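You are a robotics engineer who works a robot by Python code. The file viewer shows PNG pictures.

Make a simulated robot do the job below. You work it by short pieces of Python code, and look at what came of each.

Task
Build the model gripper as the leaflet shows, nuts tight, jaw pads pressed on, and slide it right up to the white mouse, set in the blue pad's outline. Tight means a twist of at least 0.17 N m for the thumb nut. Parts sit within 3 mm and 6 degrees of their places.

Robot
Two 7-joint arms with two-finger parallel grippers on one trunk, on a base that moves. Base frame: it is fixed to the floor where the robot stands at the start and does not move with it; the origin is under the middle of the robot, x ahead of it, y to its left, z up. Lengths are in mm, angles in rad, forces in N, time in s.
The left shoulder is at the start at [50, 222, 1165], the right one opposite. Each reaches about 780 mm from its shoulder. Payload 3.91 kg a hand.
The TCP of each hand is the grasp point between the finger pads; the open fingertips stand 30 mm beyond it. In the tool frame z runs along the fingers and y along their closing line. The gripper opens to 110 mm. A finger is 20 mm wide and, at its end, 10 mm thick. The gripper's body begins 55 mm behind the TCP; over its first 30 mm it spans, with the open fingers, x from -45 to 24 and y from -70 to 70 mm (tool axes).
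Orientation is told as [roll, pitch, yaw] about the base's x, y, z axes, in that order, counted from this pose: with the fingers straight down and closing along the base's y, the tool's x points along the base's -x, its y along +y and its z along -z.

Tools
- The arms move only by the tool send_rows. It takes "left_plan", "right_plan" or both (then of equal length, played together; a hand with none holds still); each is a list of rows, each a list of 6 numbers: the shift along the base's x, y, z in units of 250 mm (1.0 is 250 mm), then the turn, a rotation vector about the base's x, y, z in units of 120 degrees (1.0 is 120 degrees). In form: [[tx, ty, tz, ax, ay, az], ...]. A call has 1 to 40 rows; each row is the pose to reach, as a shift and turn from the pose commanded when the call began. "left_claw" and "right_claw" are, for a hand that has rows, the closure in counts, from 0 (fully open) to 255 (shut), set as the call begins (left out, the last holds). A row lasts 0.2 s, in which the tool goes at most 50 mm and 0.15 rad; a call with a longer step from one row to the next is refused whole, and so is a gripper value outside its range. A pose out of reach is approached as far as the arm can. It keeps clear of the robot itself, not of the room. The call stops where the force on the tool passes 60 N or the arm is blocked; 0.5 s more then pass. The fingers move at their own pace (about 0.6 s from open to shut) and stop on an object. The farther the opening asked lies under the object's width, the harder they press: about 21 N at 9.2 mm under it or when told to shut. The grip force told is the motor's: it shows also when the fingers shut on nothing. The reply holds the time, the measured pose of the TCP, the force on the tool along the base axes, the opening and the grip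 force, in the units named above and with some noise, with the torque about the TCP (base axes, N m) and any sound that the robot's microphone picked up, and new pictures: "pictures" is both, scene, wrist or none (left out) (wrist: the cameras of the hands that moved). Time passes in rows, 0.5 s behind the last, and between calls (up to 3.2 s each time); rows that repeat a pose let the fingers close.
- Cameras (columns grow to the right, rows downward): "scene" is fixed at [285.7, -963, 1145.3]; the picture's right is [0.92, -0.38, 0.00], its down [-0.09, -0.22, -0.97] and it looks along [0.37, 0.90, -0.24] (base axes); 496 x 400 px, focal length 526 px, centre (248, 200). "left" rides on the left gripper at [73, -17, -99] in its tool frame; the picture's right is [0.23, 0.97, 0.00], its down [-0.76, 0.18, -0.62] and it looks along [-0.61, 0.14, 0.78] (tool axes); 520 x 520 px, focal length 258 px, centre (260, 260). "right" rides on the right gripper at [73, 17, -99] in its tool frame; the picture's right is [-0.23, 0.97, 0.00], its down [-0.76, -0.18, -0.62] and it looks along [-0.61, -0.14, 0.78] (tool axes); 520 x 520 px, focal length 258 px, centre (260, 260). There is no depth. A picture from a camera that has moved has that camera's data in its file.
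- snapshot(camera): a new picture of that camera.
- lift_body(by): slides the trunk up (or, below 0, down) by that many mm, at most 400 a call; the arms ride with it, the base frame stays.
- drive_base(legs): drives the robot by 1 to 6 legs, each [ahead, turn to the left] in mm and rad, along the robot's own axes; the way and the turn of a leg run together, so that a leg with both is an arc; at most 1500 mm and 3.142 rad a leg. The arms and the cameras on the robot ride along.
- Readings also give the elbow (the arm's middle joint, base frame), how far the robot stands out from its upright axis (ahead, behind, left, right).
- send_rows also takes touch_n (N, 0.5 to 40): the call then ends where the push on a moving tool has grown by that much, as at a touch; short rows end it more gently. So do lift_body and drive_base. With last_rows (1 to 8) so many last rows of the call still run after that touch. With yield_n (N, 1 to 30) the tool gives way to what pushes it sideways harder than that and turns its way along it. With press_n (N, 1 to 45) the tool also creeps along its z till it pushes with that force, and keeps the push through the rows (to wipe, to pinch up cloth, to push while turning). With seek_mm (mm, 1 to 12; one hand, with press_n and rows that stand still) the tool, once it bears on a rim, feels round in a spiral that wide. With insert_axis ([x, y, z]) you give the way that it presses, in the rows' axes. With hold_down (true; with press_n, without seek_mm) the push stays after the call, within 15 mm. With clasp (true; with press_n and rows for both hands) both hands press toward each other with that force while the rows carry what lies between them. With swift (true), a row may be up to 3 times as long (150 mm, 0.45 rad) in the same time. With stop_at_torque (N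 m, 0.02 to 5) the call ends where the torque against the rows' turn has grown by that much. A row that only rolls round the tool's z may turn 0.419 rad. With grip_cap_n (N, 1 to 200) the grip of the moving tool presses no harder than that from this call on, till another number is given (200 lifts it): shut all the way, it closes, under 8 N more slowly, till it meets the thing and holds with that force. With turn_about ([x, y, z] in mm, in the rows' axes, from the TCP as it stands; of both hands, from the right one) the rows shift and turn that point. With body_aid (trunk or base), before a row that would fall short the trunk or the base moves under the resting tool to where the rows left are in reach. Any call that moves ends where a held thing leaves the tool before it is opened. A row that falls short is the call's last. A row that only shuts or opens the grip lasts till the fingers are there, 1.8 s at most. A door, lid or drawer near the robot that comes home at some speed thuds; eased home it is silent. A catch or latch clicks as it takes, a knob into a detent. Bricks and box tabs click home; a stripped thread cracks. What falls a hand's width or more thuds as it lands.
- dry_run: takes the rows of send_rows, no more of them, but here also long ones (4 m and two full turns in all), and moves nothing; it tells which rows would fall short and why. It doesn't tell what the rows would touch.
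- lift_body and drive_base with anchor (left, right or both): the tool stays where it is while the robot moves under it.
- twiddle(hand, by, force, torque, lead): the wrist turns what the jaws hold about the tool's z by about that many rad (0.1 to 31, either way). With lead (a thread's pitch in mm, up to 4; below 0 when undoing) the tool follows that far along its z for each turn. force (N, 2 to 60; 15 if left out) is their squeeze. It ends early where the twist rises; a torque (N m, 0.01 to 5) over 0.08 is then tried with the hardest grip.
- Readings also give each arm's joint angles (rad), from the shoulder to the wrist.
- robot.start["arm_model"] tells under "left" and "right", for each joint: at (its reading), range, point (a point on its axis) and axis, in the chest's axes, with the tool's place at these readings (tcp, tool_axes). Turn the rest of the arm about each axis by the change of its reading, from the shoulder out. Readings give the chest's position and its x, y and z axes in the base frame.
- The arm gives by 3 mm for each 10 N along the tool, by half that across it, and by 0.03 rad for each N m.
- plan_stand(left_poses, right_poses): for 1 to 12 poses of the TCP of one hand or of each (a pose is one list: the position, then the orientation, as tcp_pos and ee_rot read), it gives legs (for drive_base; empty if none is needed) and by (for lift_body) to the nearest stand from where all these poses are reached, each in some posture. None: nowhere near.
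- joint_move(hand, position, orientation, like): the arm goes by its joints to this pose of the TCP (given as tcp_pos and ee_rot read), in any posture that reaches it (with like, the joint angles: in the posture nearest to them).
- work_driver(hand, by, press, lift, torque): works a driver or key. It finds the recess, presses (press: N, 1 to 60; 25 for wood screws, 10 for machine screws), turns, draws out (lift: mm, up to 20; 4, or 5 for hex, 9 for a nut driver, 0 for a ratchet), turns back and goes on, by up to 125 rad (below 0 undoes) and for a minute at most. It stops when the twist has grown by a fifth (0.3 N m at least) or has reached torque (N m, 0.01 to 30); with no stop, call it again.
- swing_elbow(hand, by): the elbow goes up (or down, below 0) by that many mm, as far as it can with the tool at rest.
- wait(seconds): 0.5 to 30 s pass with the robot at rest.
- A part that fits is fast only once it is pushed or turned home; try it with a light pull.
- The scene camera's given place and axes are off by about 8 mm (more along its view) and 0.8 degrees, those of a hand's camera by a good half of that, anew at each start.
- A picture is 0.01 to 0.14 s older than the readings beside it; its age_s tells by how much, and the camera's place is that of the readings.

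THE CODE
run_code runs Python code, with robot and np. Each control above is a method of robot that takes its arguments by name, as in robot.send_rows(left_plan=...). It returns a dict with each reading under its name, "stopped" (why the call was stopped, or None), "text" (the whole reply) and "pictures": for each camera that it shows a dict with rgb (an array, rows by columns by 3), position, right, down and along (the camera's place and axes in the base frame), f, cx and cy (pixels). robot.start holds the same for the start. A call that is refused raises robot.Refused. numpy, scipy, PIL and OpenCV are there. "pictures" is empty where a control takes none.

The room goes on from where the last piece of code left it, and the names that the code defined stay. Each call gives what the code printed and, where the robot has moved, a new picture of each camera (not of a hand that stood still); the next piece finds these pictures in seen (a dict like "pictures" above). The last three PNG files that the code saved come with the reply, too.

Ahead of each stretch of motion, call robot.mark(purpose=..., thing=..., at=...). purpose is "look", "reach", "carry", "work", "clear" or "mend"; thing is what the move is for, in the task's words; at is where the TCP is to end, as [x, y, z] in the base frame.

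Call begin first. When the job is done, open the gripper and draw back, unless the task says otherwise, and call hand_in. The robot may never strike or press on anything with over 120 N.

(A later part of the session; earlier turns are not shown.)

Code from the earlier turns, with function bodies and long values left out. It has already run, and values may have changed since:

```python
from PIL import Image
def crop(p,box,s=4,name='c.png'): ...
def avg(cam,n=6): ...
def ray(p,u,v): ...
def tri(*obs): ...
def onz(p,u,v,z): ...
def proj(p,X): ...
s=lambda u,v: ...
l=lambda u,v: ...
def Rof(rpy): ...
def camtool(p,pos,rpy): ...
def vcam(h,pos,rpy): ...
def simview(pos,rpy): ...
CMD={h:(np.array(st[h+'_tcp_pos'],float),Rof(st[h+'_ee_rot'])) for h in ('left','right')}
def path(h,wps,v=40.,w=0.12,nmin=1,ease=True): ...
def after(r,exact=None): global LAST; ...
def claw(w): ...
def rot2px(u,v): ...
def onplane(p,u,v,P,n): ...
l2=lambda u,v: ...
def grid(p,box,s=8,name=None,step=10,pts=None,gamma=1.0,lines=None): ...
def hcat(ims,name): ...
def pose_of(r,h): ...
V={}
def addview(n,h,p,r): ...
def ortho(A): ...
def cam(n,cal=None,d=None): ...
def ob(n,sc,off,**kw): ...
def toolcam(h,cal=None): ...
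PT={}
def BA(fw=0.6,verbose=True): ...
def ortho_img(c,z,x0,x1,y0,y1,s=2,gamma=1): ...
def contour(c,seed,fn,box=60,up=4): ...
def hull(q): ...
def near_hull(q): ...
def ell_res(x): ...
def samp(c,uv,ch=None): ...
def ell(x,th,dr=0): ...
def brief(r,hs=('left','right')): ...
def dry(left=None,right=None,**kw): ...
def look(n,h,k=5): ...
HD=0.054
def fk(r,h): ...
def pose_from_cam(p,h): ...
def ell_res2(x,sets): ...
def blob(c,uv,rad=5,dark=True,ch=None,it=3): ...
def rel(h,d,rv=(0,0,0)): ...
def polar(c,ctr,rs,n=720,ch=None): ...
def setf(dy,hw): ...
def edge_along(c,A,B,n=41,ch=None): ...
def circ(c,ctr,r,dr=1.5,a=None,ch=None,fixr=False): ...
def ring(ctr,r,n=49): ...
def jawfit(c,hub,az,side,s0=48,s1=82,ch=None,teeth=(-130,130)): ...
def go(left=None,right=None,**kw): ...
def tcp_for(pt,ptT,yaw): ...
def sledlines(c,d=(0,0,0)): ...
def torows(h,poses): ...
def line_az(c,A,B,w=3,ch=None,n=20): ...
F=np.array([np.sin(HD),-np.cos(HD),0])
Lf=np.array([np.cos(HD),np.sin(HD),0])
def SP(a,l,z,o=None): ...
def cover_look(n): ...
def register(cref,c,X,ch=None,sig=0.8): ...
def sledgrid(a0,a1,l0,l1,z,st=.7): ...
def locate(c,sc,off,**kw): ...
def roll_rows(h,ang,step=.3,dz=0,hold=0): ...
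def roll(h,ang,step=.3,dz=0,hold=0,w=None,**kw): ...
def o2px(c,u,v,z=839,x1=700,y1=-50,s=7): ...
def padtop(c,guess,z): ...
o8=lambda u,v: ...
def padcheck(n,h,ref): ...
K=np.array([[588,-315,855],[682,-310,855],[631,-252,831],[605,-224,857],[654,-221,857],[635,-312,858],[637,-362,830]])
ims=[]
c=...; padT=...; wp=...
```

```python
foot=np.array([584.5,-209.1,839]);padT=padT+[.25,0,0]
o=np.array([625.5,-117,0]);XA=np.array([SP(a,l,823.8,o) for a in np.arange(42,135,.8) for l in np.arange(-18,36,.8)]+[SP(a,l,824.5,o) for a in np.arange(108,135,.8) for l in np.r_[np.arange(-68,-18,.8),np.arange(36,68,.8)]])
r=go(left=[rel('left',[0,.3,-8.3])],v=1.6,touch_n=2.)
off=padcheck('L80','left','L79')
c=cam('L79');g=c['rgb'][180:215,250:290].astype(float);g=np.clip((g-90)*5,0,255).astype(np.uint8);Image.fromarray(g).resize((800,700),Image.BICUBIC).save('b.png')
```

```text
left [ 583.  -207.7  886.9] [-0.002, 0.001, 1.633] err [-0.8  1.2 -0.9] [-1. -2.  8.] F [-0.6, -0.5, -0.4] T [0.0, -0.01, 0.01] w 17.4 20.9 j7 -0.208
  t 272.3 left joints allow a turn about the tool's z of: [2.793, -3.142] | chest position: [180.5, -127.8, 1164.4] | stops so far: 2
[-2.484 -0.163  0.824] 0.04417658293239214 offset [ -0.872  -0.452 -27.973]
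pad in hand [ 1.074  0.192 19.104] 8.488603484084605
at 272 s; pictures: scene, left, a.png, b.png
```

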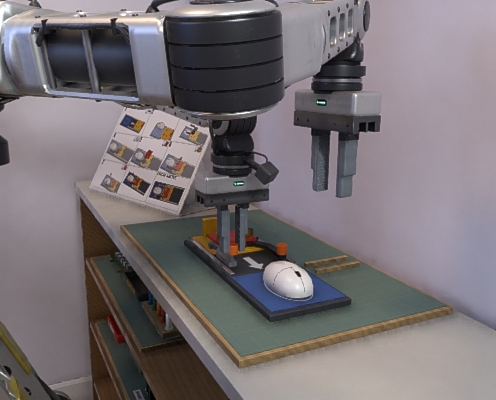

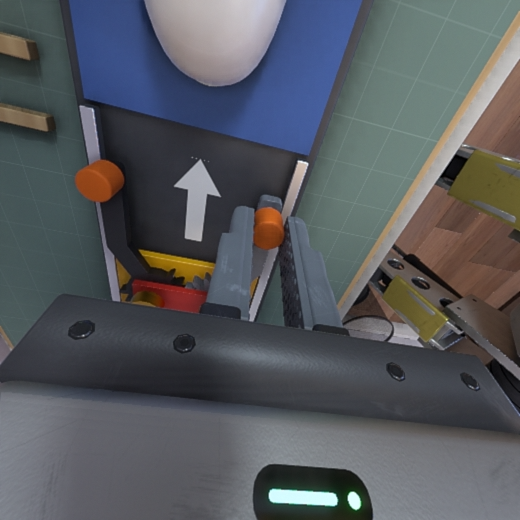

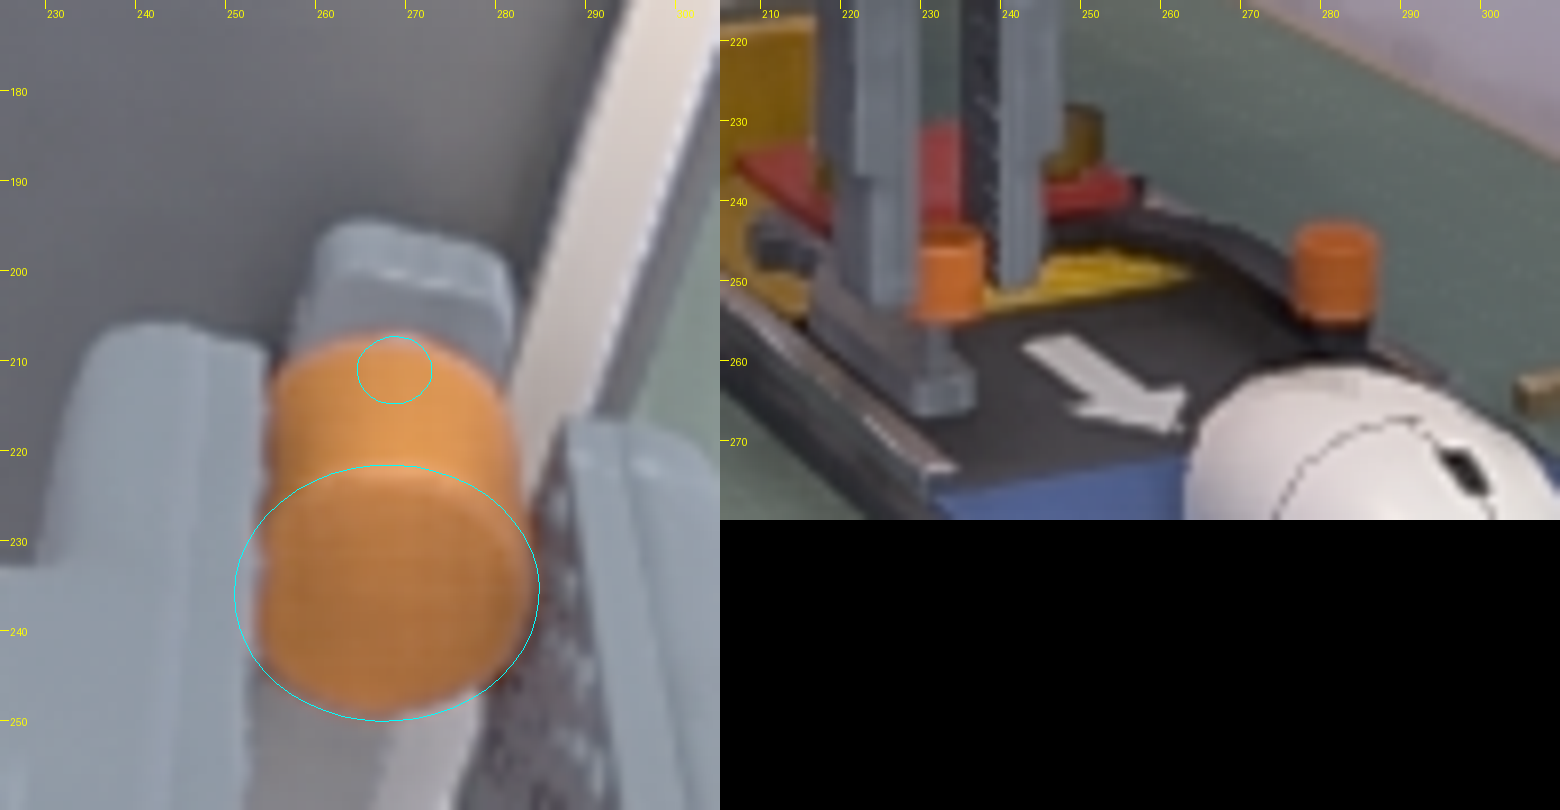

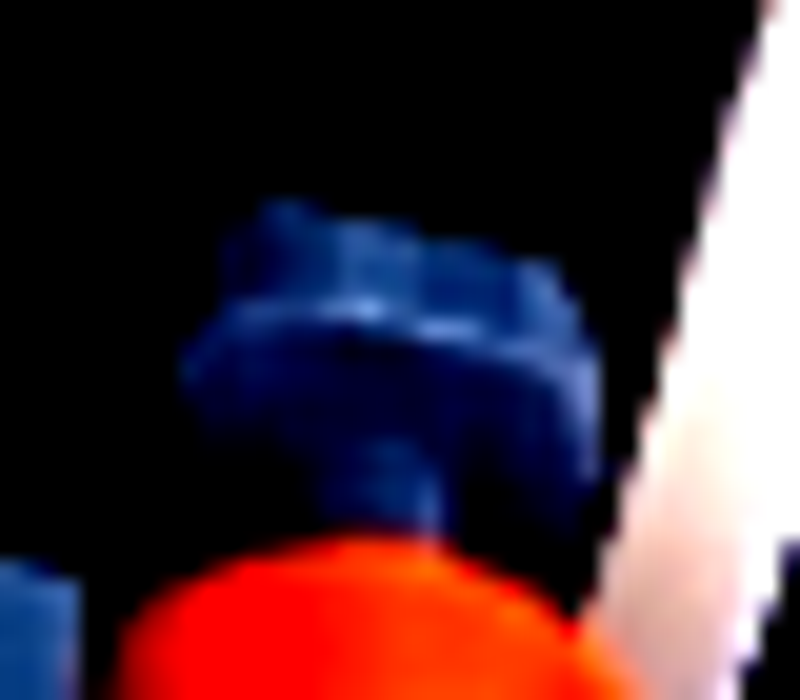

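```python
foot=np.array([584.05,-209.35,839])
r=go(left=[rel('left',[-1.2,-.7,-.3])],nmin=2,ease=False)
off=padcheck('L81','left','L79')
if np.hypot(*off[:2])<1.0:
    robot.mark(purpose='work',thing='jaw pad',at=[582.,-208.,874.])
    r=go(left=[rel('left',[0,0,0])],hold=5,press_n=16,seek_mm=2.5)
    off=padcheck('L82','left','L79')
```

```text
left [ 582.  -207.6  887.9] [-0.002, 0.001, 1.633] err [-0.6  2.   0.4] [-1. -2.  8.] F [-0.1, -1.2, -1.0] T [0.03, 0.04, 0.0] w 17.4 21.2 j7 -0.201
  t 273.1 left joints allow a turn about the tool's z of: [2.793, -3.142] | chest position: [180.5, -127.8, 1164.4] | stops so far: 2
[-1.802  0.603  1.782] 0.042541615289180136 offset [  0.36   -0.036 -28.015]
pad in hand [ 1.104  0.165 19.104] 8.505592723736502
left [ 584.2 -209.7  873. ] [-0.004, 0.001, 1.635] err [0. 0. 0.] [0. 0. 0.] F [0.0, -0.3, -0.4] T [-0.02, -0.03, -0.01] w 16.9 21.1 j7 -0.211
  t 275.5 left_mean force: [0.05, 0.96, 4.54] | right_mean force: [0.07, 0.12, -0.01] | left joints allow a turn about the tool's z of: [2.793, -3.491] | the left tool went since the first touch: [1.3, -0.2, -1.0] | chest position: [180.3, -127.7, 1164.1] | heard: snap | stops so far: 2 | stopped in row 6 (left hand): it sank and bears again, or is held from two sides; the commanded pose is now the measured one
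[-0.796 -1.242  0.582] 0.07327118640387427 offset [ -0.875   0.217 -14.315]
pad in hand [ 0.766  0.127 19.104] 8.57113345166445
at 275 s; pictures: scene, left, a.png
```

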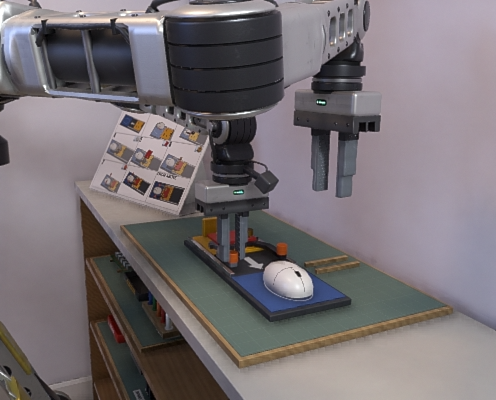

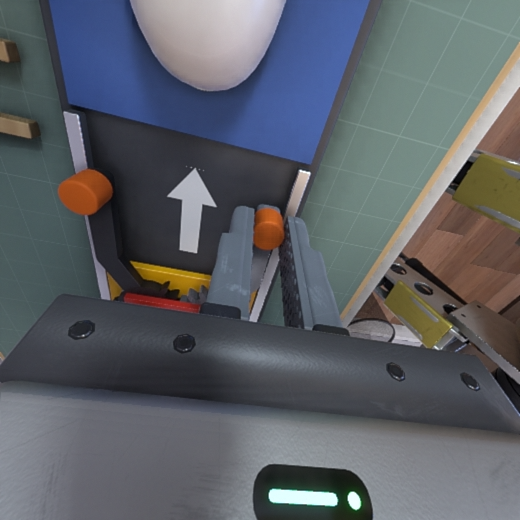

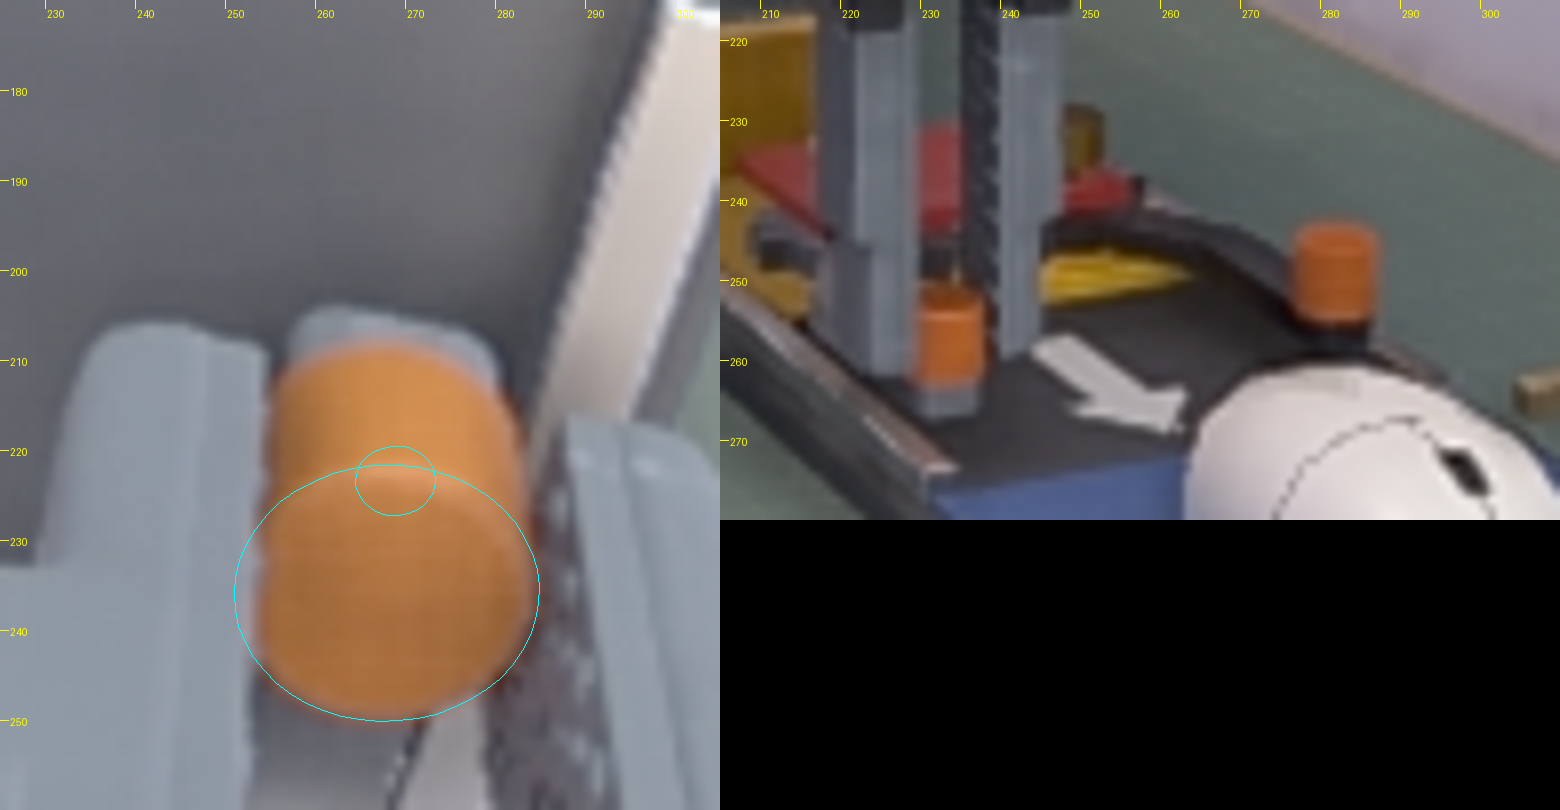

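```python
def pads_vs_track(n):
    c=cam(n);p,R=V[n]['pose'];t,e=register(cam('L79'),c,XA)
    c0=cam('L79');A=[onz(c0,*o2px(c0,u,v,839,700,-100,8),823.8) for u,v in ((583,543),(588,636),(861,461),(877,685),(1028,567))]
    o=np.mean(A,0)+t
    pb,r_,e=padtop(c,[678,-204],855+t[2]);pg=p+R@padT
    print('arrow mid',o,'black lat',(pb-o)@Lf,'along',(pb-o)@F,r_,'grey lat',(pg-o)@Lf,'along',(pg-o)@F);return (pg-o)@Lf
r=go(left=[rel('left',[0,0,4.5])],v=.8,touch_n=2.5,hold=3)
off=padcheck('L83','left','L79');gl=pads_vs_track('L83')
```

```text
left [ 583.5 -209.3  875.9] [-0.002, 0.003, 1.635] err [-0.7  0.4 -1.6] [-2.  2. -0.] F [0.4, 0.4, -1.0] T [-0.05, -0.02, 0.08] w 17.1 20.9 j7 -0.209
  t 277.6 left_mean force: [-0.26, 1.39, -1.47] | right_mean force: [-0.29, 0.14, 0.29] | left joints allow a turn about the tool's z of: [2.793, -3.491] | chest position: [180.5, -127.7, 1164.4] | stops so far: 2
[-1.572 -1.272  0.341] 0.06499799664125555 offset [ -0.915  -0.173 -17.459]
pad in hand [ 0.965  0.065 19.103] 8.661849633775283
arrow mid [ 627.991 -191.408  824.141] black lat 47.71294914191076 along 16.96144568064136 8.71350793166459 grey lat -45.56077330891995 along 16.606343624871016
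at 278 s; pictures: scene, left, a.png
```

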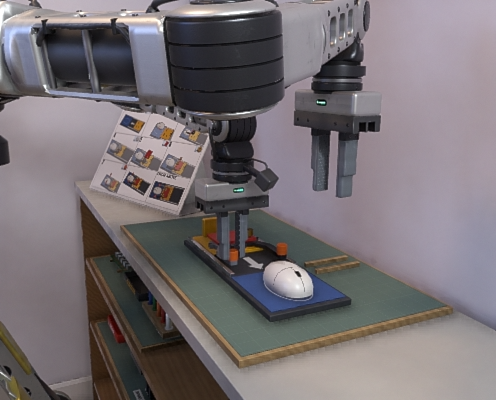

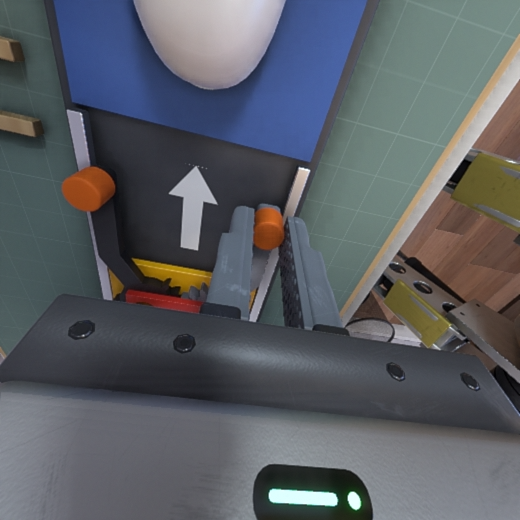

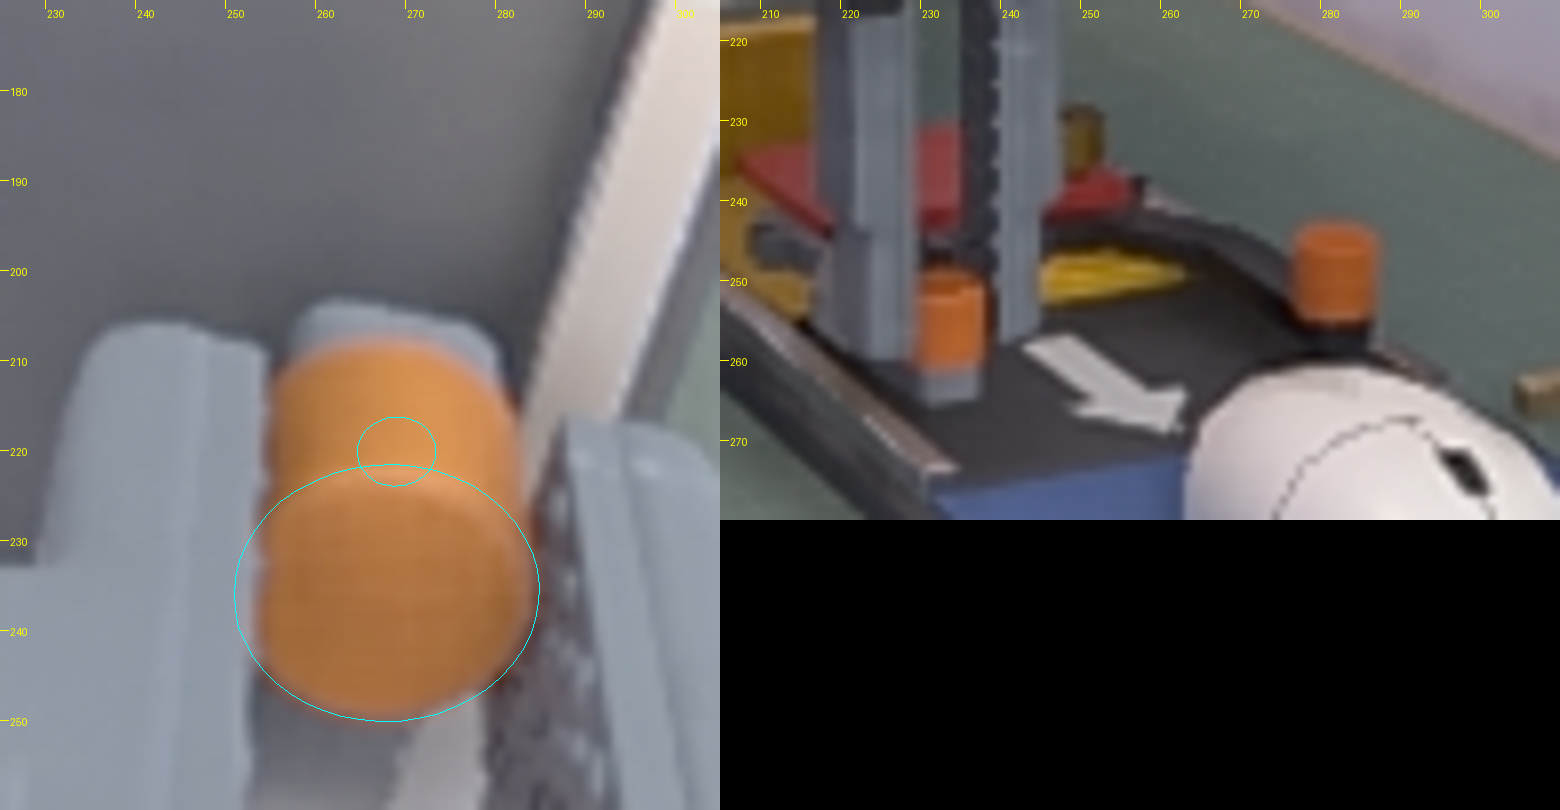

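```python
r=go(left=[rel('left',Lf*(-47.4-gl)+[0,.3,-3.2],[0,0,-.02])],nmin=3,ease=False)
look('L84','left');gl=pads_vs_track('L84')
c=cam('L60');o=np.array([625.662,-118.739,0])
for z in (864,866,868): print(z,[((onz(c,u,v,z)-o)@F,(onz(c,u,v,z)-o)@Lf) for u,v in ((107,63),(205,53),(212,92),(120,102))])
print(tri((cam('S0'),185+232/13,210+133/13),(cam('R10'),100+1385/4,60+348/4)))
grid(cam('L84'),(40,100,340,310),4,'a.png',step=20,gamma=.8)
```

```text
left [ 582.7 -208.9  873.1] [0.0, -0.002, 1.612] err [ 0.3  0.6 -1.2] [ 3.  4. -3.] F [0.4, 1.8, 1.2] T [0.11, -0.05, 0.04] w 17.1 21.2 j7 -0.222
  t 278.7 left joints allow a turn about the tool's z of: [2.793, -3.316] | chest position: [180.4, -127.6, 1164.4] | stops so far: 2
arrow mid [ 629.39  -190.81   824.045] black lat 47.67058244110282 along 17.27643938407757 8.672767140823561 grey lat -47.830110326431665 along 16.58533633307179
864 [(np.float64(-78.36634456177279), np.float64(-36.51146201858998)), (np.float64(-78.03353476290043), np.float64(4.01346130439501)), (np.float64(-64.9149354091664), np.float64(4.145873442604603)), (np.float64(-64.71819753449877), np.float64(-37.030655227319556))]
866 [(np.float64(-78.32855954668963), np.float64(-35.53590684593021)), (np.float64(-78.00082211895548), np.float64(4.371374051444327)), (np.float64(-65.08216400782109), np.float64(4.501768089494382)), (np.float64(-64.88842462514691), np.float64(-36.047187004455026))]
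868 [(np.float64(-78.29077453160646), np.float64(-34.56035167327043)), (np.float64(-77.96810947501055), np.float64(4.7292867984936455)), (np.float64(-65.24939260647578), np.float64(4.857662736384048)), (np.float64(-65.05865171579505), np.float64(-35.063718781590374))]
(array([586.206, -49.369, 865.624]), array([1.011, 1.011]))
at 279 s; pictures: scene, a.png
```

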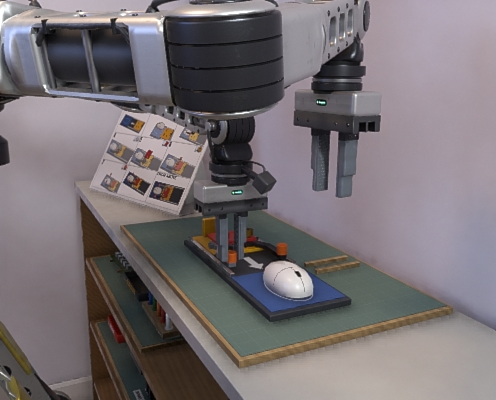

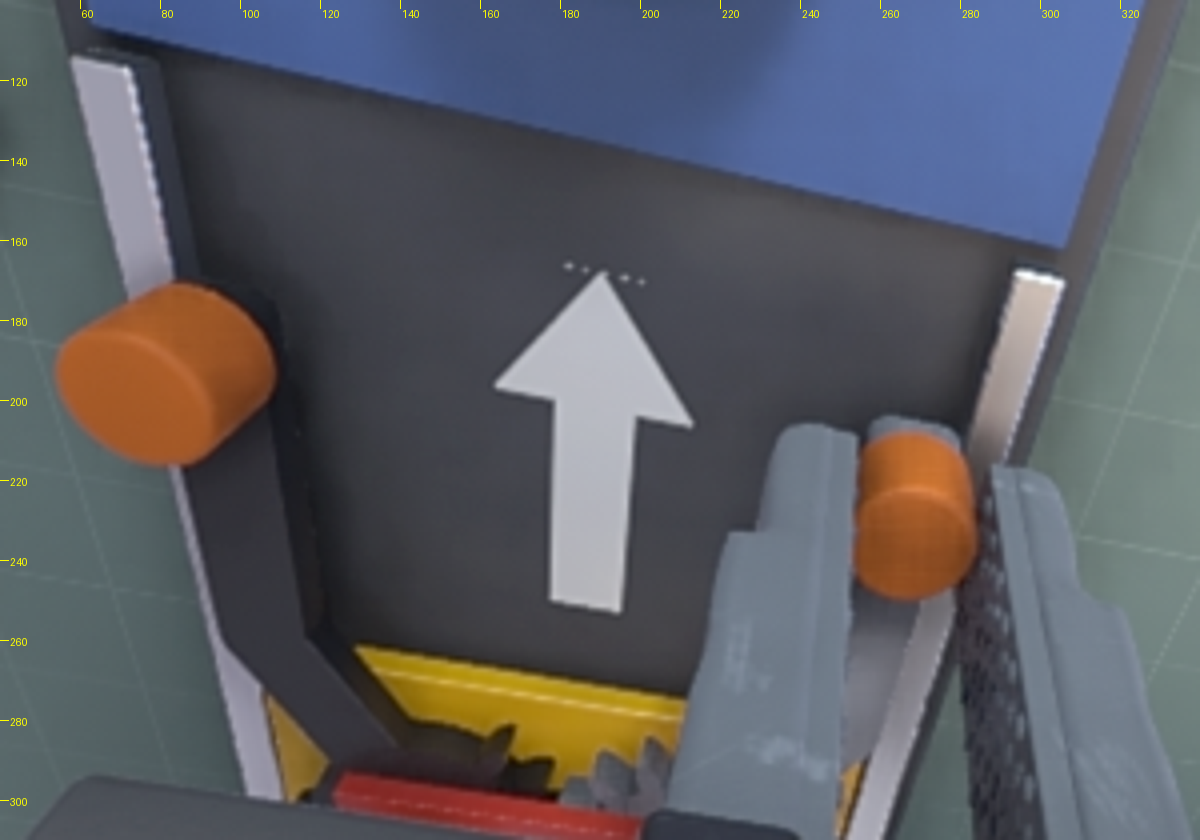

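```python
robot.mark(purpose='clear',thing='jaw pad',at=[583,-205,915])
r=go(left=[rel('left',[0,.3,.8])],lw=36)
yh=np.pi/2+HD
robot.mark(purpose='reach',thing='model gripper',at=[605.7,-47.4,879])
r=go(left=[rel('left',[0,0,30]),([586,-185,920],[0,0,yh]),([604,-62,920],[0,0,yh]),([605.5,-47.6,908],[0,0,yh])],v=28,lw=58)
c=look('L85','left');c2=look('R85','right')
ortho_img(c,857.5,560,690,-235,-25,7,gamma=.8).save('a.png');ortho_img(c2,855,560,710,-380,-160,6,gamma=.8).save('b.png')
```

```text
left [ 581.1 -210.3  874.8] [0.002, 0.007, 1.612] err [-1.3 -1.1 -0.3] [-6.  6. -3.] F [0.1, 0.4, -0.2] T [0.0, 0.02, 0.01] w 35.9 0.1 j7 -0.223
  t 279.2 left joints allow a turn about the tool's z of: [2.793, -3.316] | chest position: [180.4, -127.8, 1164.4] | stops so far: 2
left [605.6 -47.2 907.8] [0.001, 0.008, 1.619] err [ 0.1  0.4 -0.2] [-8.  1. -6.] F [0.0, 0.3, 0.7] T [0.0, -0.01, -0.03] w 57.9 0.1 j7 -0.361
  t 281.4 left joints allow a turn about the tool's z of: [2.618, -3.316] | chest position: [180.5, -127.8, 1164.4] | stops so far: 2
at 281 s; pictures: scene, left, a.png, b.png
```

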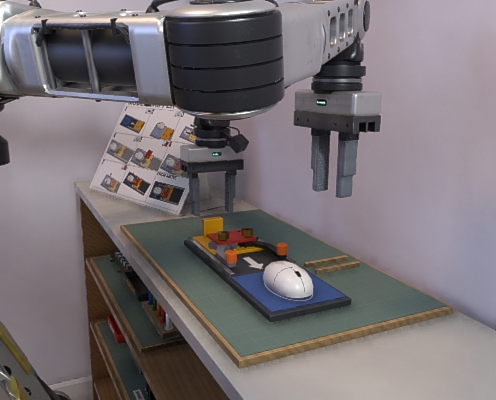

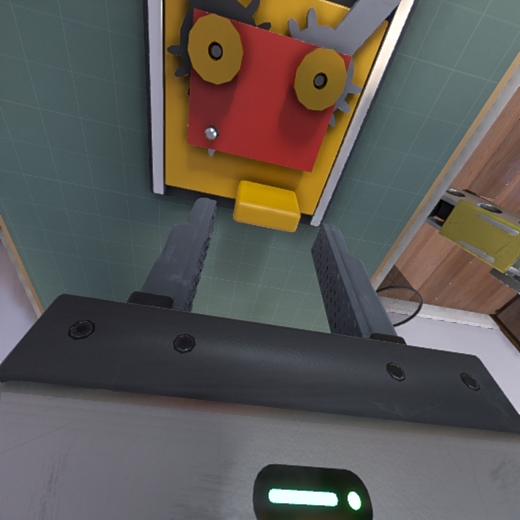

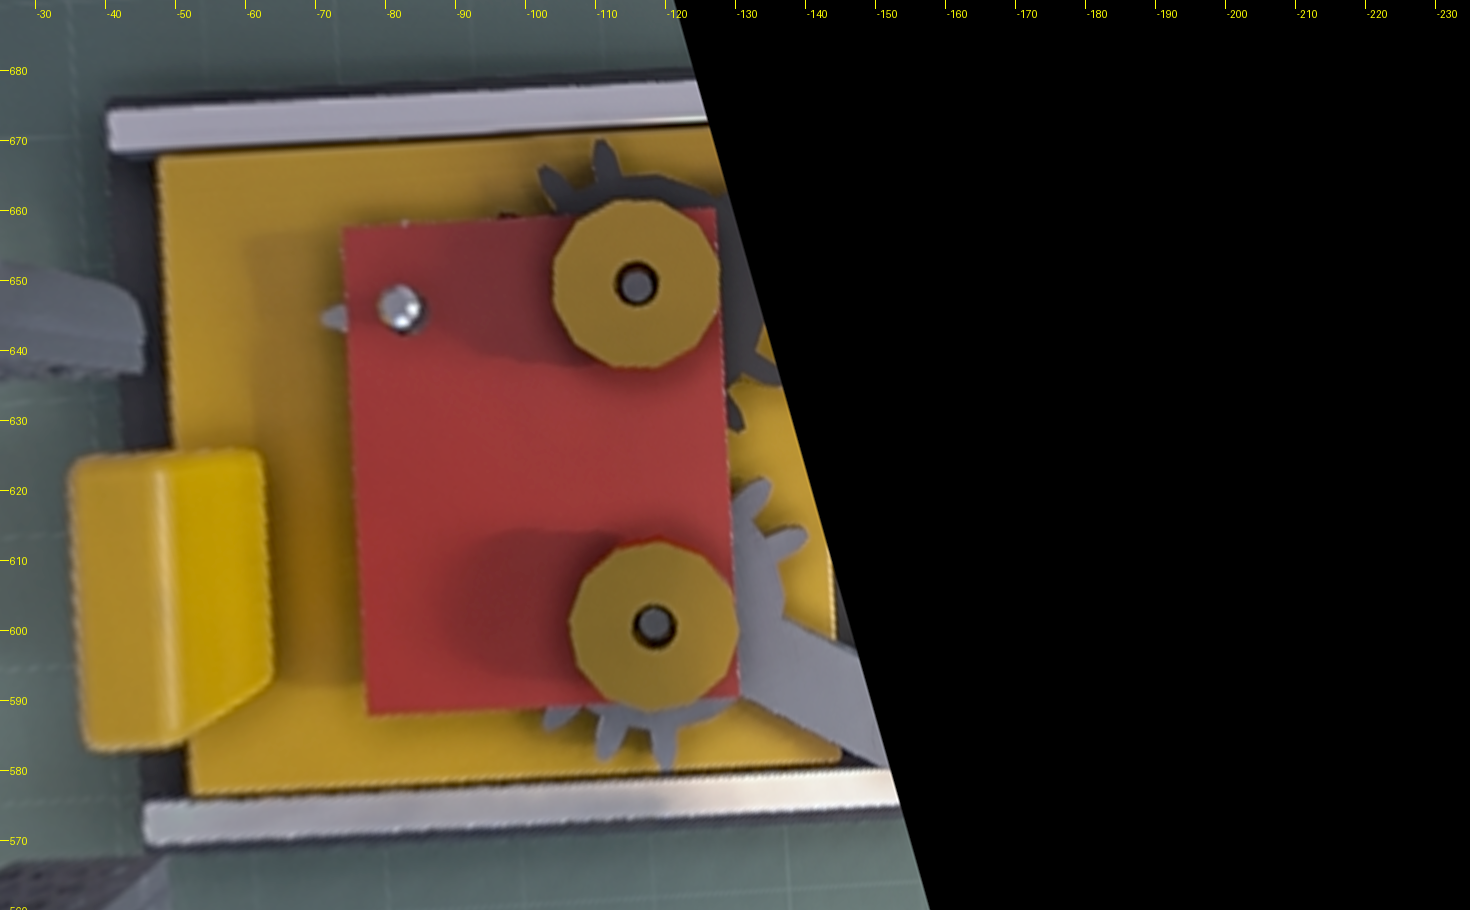

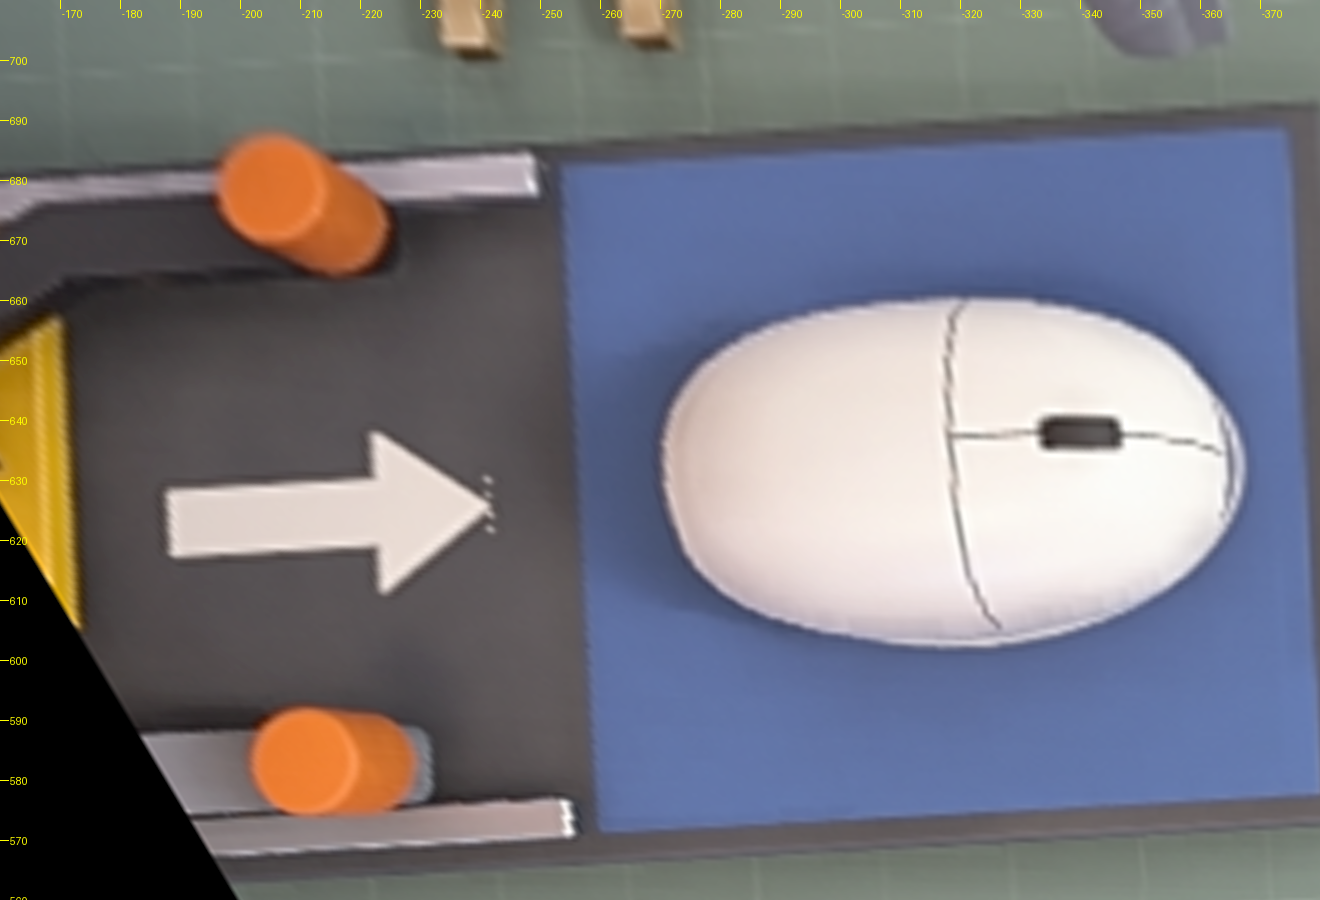

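```python
print(CMD, F, Lf, HD, yh)
cl=look('L86','left'); cr=look('R86','right')
from PIL import Image
Image.fromarray(np.hstack([cl['rgb'],cr['rgb']]).astype(np.uint8)).resize((1560,780)).save('a.png')
```

```text
{'left': (array([605.5, -47.6, 908. ]), array([[ 0.054, -0.999,  0.   ],
       [-0.999, -0.054,  0.   ],
       [ 0.   ,  0.   , -1.   ]])), 'right': (array([ 650., -400., 1020.]), array([[-0.98 , -0.199,  0.   ],
       [-0.199,  0.98 ,  0.   ],
       [ 0.   ,  0.   , -1.   ]]))} [ 0.054 -0.999  0.   ] [0.999 0.054 0.   ] 0.054 1.6247963267948966
at 281 s; pictures: a.png
```

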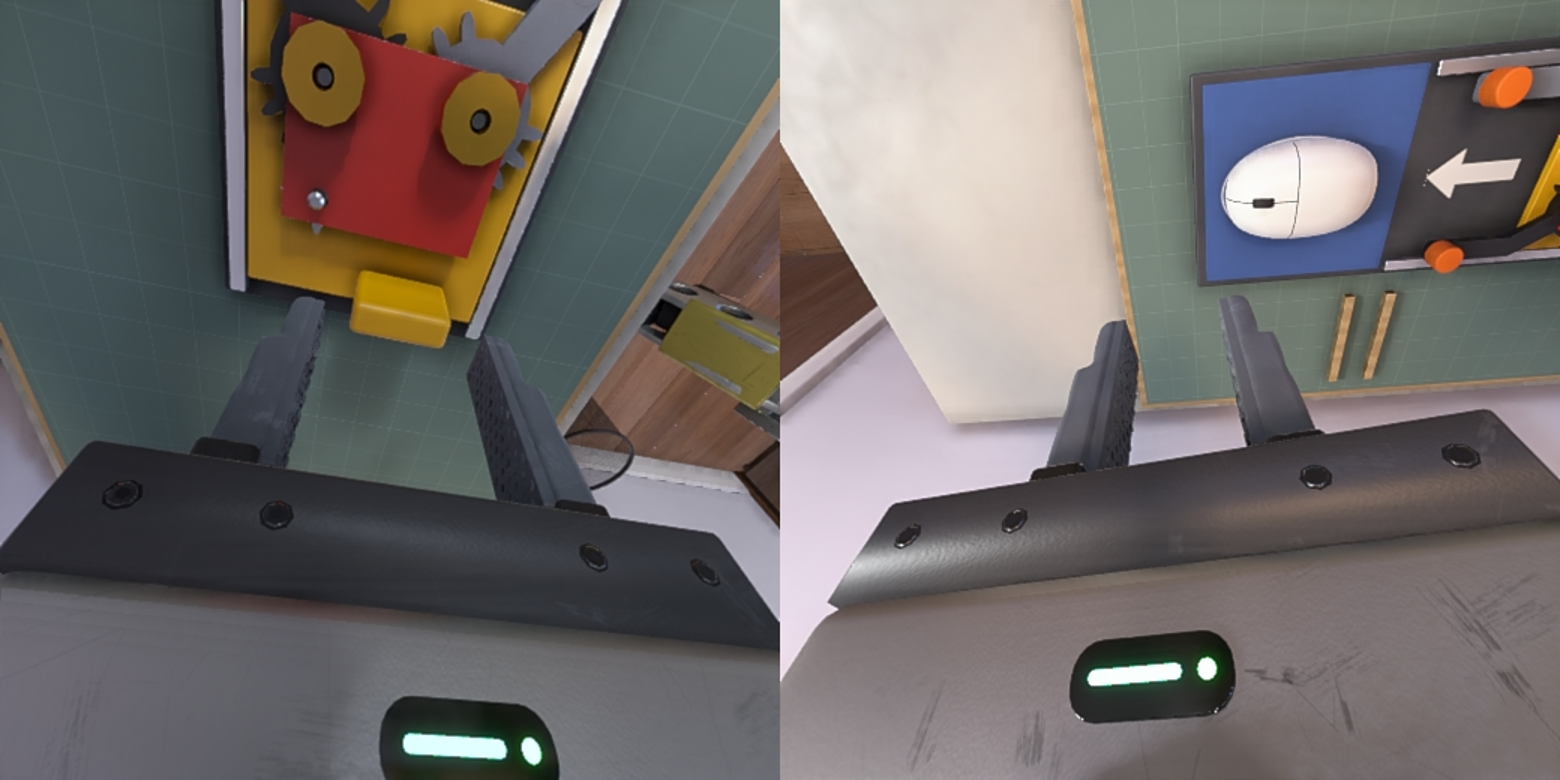

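```python
print(list(V.keys()))
s=avg('scene')
print(type(s), s.keys() if isinstance(s,dict) else s.shape)
im=s['rgb'] if isinstance(s,dict) else s
Image.fromarray(np.clip(im,0,255).astype(np.uint8)).resize((1488,1200),Image.LANCZOS).save('a.png')
p0=np.array([605.6,-47.4,879.])
Rh=CMD['left'][1]
dry(left=[(p0,Rh),(p0+F*107,Rh)],v=20,w=.1)
import os
print([f for f in os.listdir('.') if f.endswith('.png')])
```

```text
['L0', 'R0', 'L1', 'L2', 'L3', 'R3', 'S0', 'L4', 'L5', 'L6', 'R6', 'L7', 'R7', 'R8', 'L8', 'R9', 'L9', 'R10', 'L10', 'R11', 'R12', 'R13', 'R14', 'R15', 'R16', 'R17', 'R18', 'R19', 'R20', 'R21', 'R22', 'R23', 'R24', 'R25', 'R26', 'R27', 'R28', 'L29', 'L30', 'L31', 'L32', 'L33', 'L34', 'L35', 'L36', 'L37', 'L38', 'R39', 'R40', 'R41', 'R42', 'R43', 'R44', 'R45', 'R46', 'R47', 'R48', 'R49', 'R50', 'R51', 'R52', 'R53', 'R54', 'R55', 'R56', 'L57', 'L58', 'L59', 'L60', 'L61', 'L62', 'L63', 'L64', 'R65', 'R66', 'R67', 'R68', 'R69', 'R70', 'R71', 'R72', 'R73', 'R74', 'R75', 'L76', 'L77', 'L78', 'L79', 'L80', 'L81', 'L82', 'L83', 'L84', 'L85', 'R85', 'L86', 'R86']
<class 'dict'> dict_keys(['position', 'right', 'down', 'along', 'f', 'cx', 'cy', 'age_s', 'rgb'])
8 every row is in reach
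['a.png', 'c.png', 'b.png']
at 281 s; pictures: scene, a.png
```

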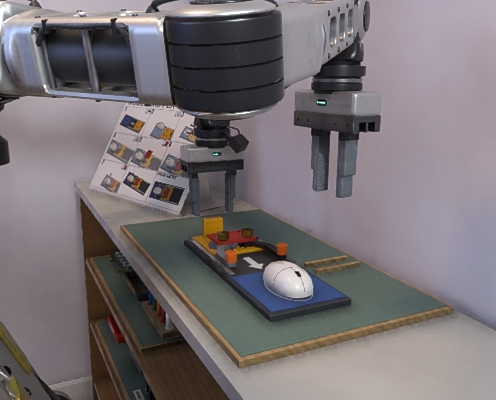

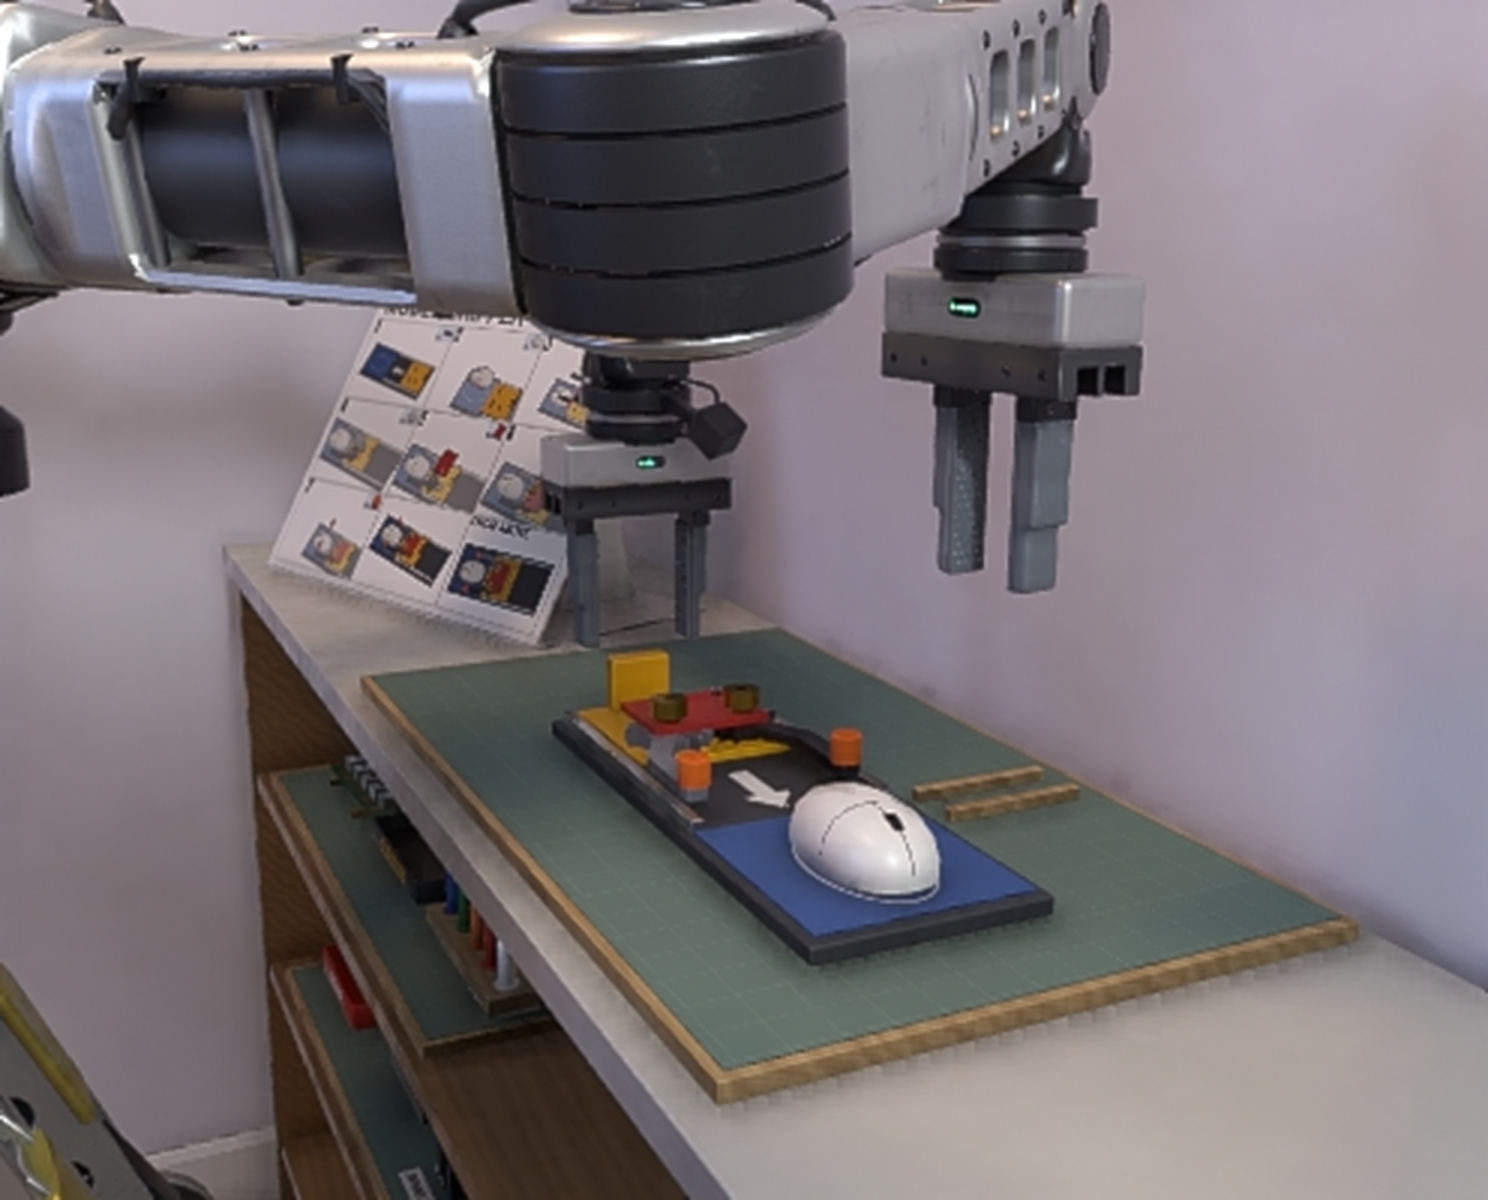

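```python
robot.mark(purpose='reach',thing='model gripper',at=p0.tolist())
r=go(left=[(p0,Rh)],v=10)
r=go(left=[(p0,Rh)],lw=0,nmin=4)
cl=look('L87','left'); cr=look('R87','right')
Image.fromarray(np.hstack([cl['rgb'],cr['rgb']]).astype(np.uint8)).resize((1560,780)).save('a.png')
```

```text
left [604.9 -46.3 877.9] [-0.001, 0.007, 1.62] err [-0.7  1.1 -1.1] [-7. -1. -5.] F [0.0, 0.8, -0.4] T [-0.04, 0.0, 0.03] w 57.9 0.1 j7 -0.367
  t 282.6 left joints allow a turn about the tool's z of: [2.618, -3.665] | chest position: [180.5, -127.8, 1164.4] | stops so far: 2
left [604.9 -46.4 877.9] [-0.001, 0.007, 1.62] err [-0.7  1.  -1.1] [-7. -1. -5.] F [-0.1, 0.0, 0.3] T [-0.01, 0.02, 0.03] w 39.4 20.9 j7 -0.367
  t 283.8 left_mean force: [-0.02, -0.03, 0.01] | right_mean force: [-0.09, -0.07, -0.11] | left joints allow a turn about the tool's z of: [2.618, -3.665] | chest position: [180.5, -127.8, 1164.4] | stops so far: 2
at 284 s; pictures: scene, left, a.png
```

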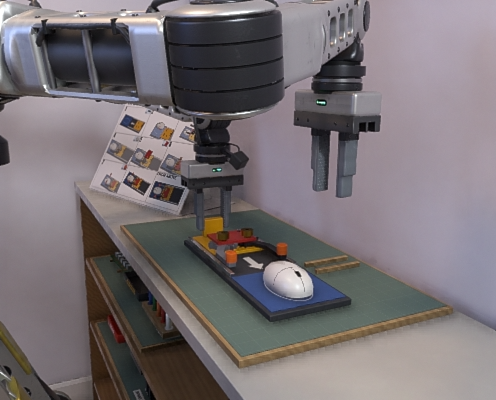

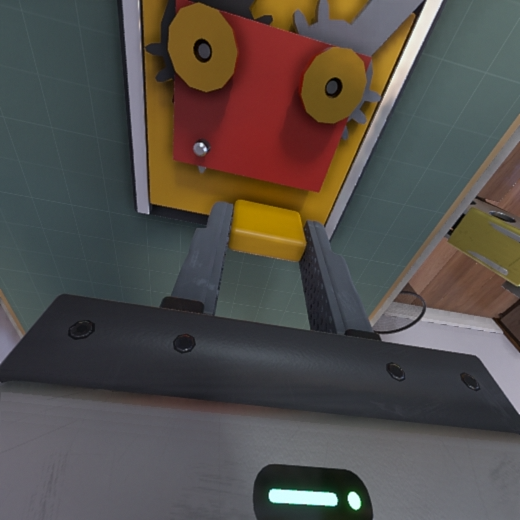

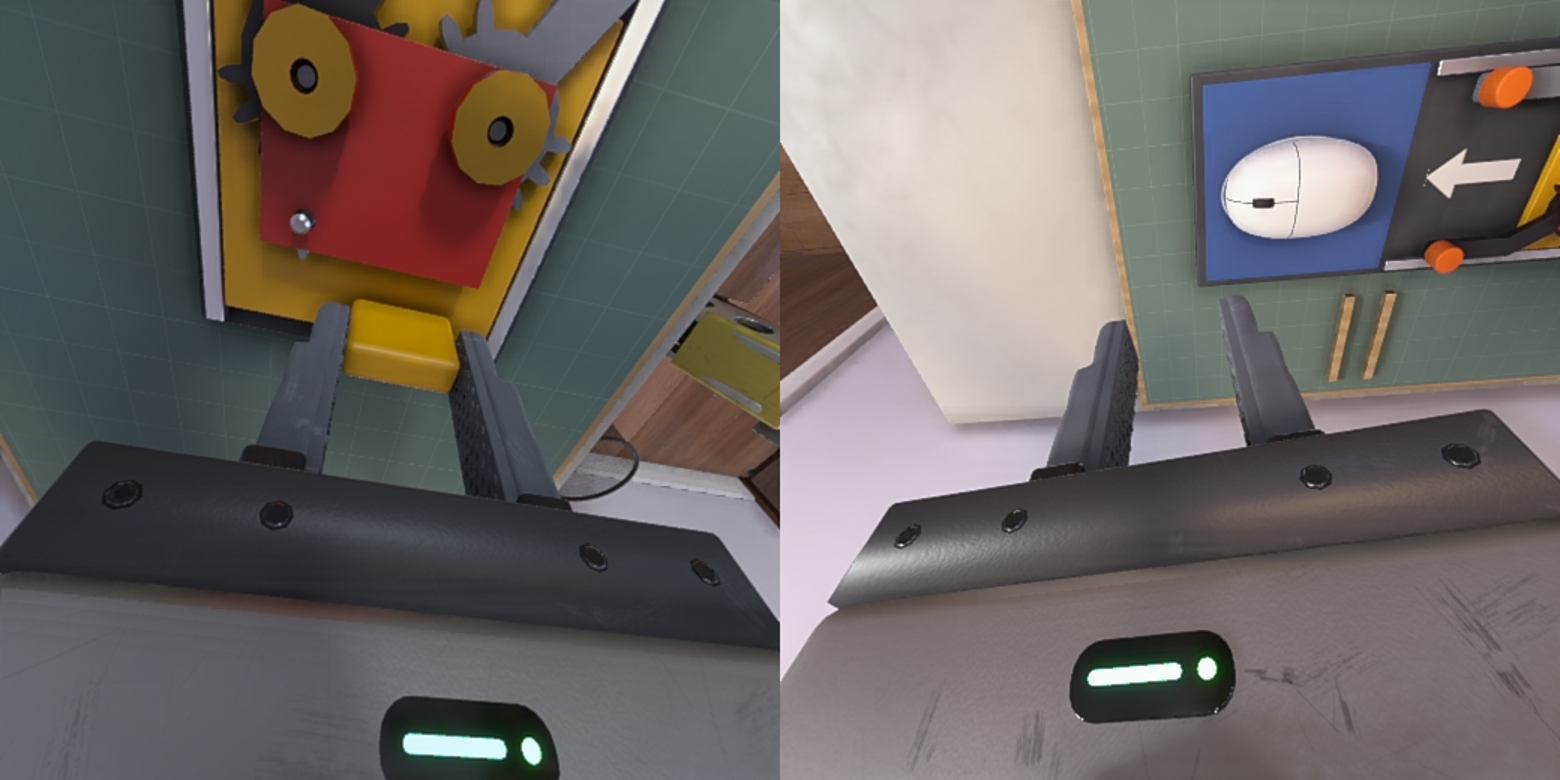

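```python
robot.mark(purpose='work',thing='model gripper',at=(p0+F*105).tolist())
r=go(left=[(p0+F*94,Rh)],v=5,touch_n=10)
cl=look('L88','left'); cr=look('R88','right')
Image.fromarray(np.hstack([cl['rgb'],cr['rgb']]).astype(np.uint8)).resize((1560,780)).save('a.png')
print(r['text'])
```

```text
left [ 611.4 -140.5  880. ] [-0.001, 0.007, 1.62] err [0.7 0.8 1. ] [-7. -1. -5.] F [-2.3, 2.0, -0.2] T [-0.02, -0.06, 0.02] w 39.4 21.2 j7 -0.314
  t 288.3 left joints allow a turn about the tool's z of: [2.618, -3.316] | chest position: [180.3, -127.5, 1164.4] | stops so far: 2
time_s: 288.3
left_tcp_pos: [611.4, -140.5, 880.0]
left_ee_rot: [-0.001, 0.007, 1.62]
left_ft_force: [-2.3, 2.0, -0.2]
left_ft_torque: [-0.02, -0.06, 0.02]
left_width: 39.4
left_finger_force: 21.2
left_joint angles: [1.405, -0.01, -1.684, 1.325, -1.703, 1.417, -0.314]
left_elbow: [487.7, 121.3, 1111.1]
right_tcp_pos: [650.8, -397.7, 1020.7]
right_ee_rot: [-0.002, -0.005, 0.2]
right_ft_force: [0.5, -0.3, -0.4]
right_ft_torque: [-0.05, -0.01, 0.03]
right_width: 34.1
right_finger_force: 0.0
right_joint angles: [1.457, 1.166, -1.279, 1.806, -1.573, 1.761, -2.56]
right_elbow: [435.2, -584.0, 1154.8]
left joints allow a turn about the tool's z of: [2.618, -3.316]
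trunk travel left (down, up): [-407.0, 76.0]
robot x, y, heading: [179.5, -126.1, 0.148]
stands out: [481.0, 293.0, 293.0, 554.0]
chest position: [180.3, -127.5, 1164.4]
chest axes: [[0.9891, 0.147, 0.0001], [-0.147, 0.9891, -0.0003], [-0.0002, 0.0003, 1.0]]
stops so far: 2
at 288 s; pictures: scene, left, a.png
```

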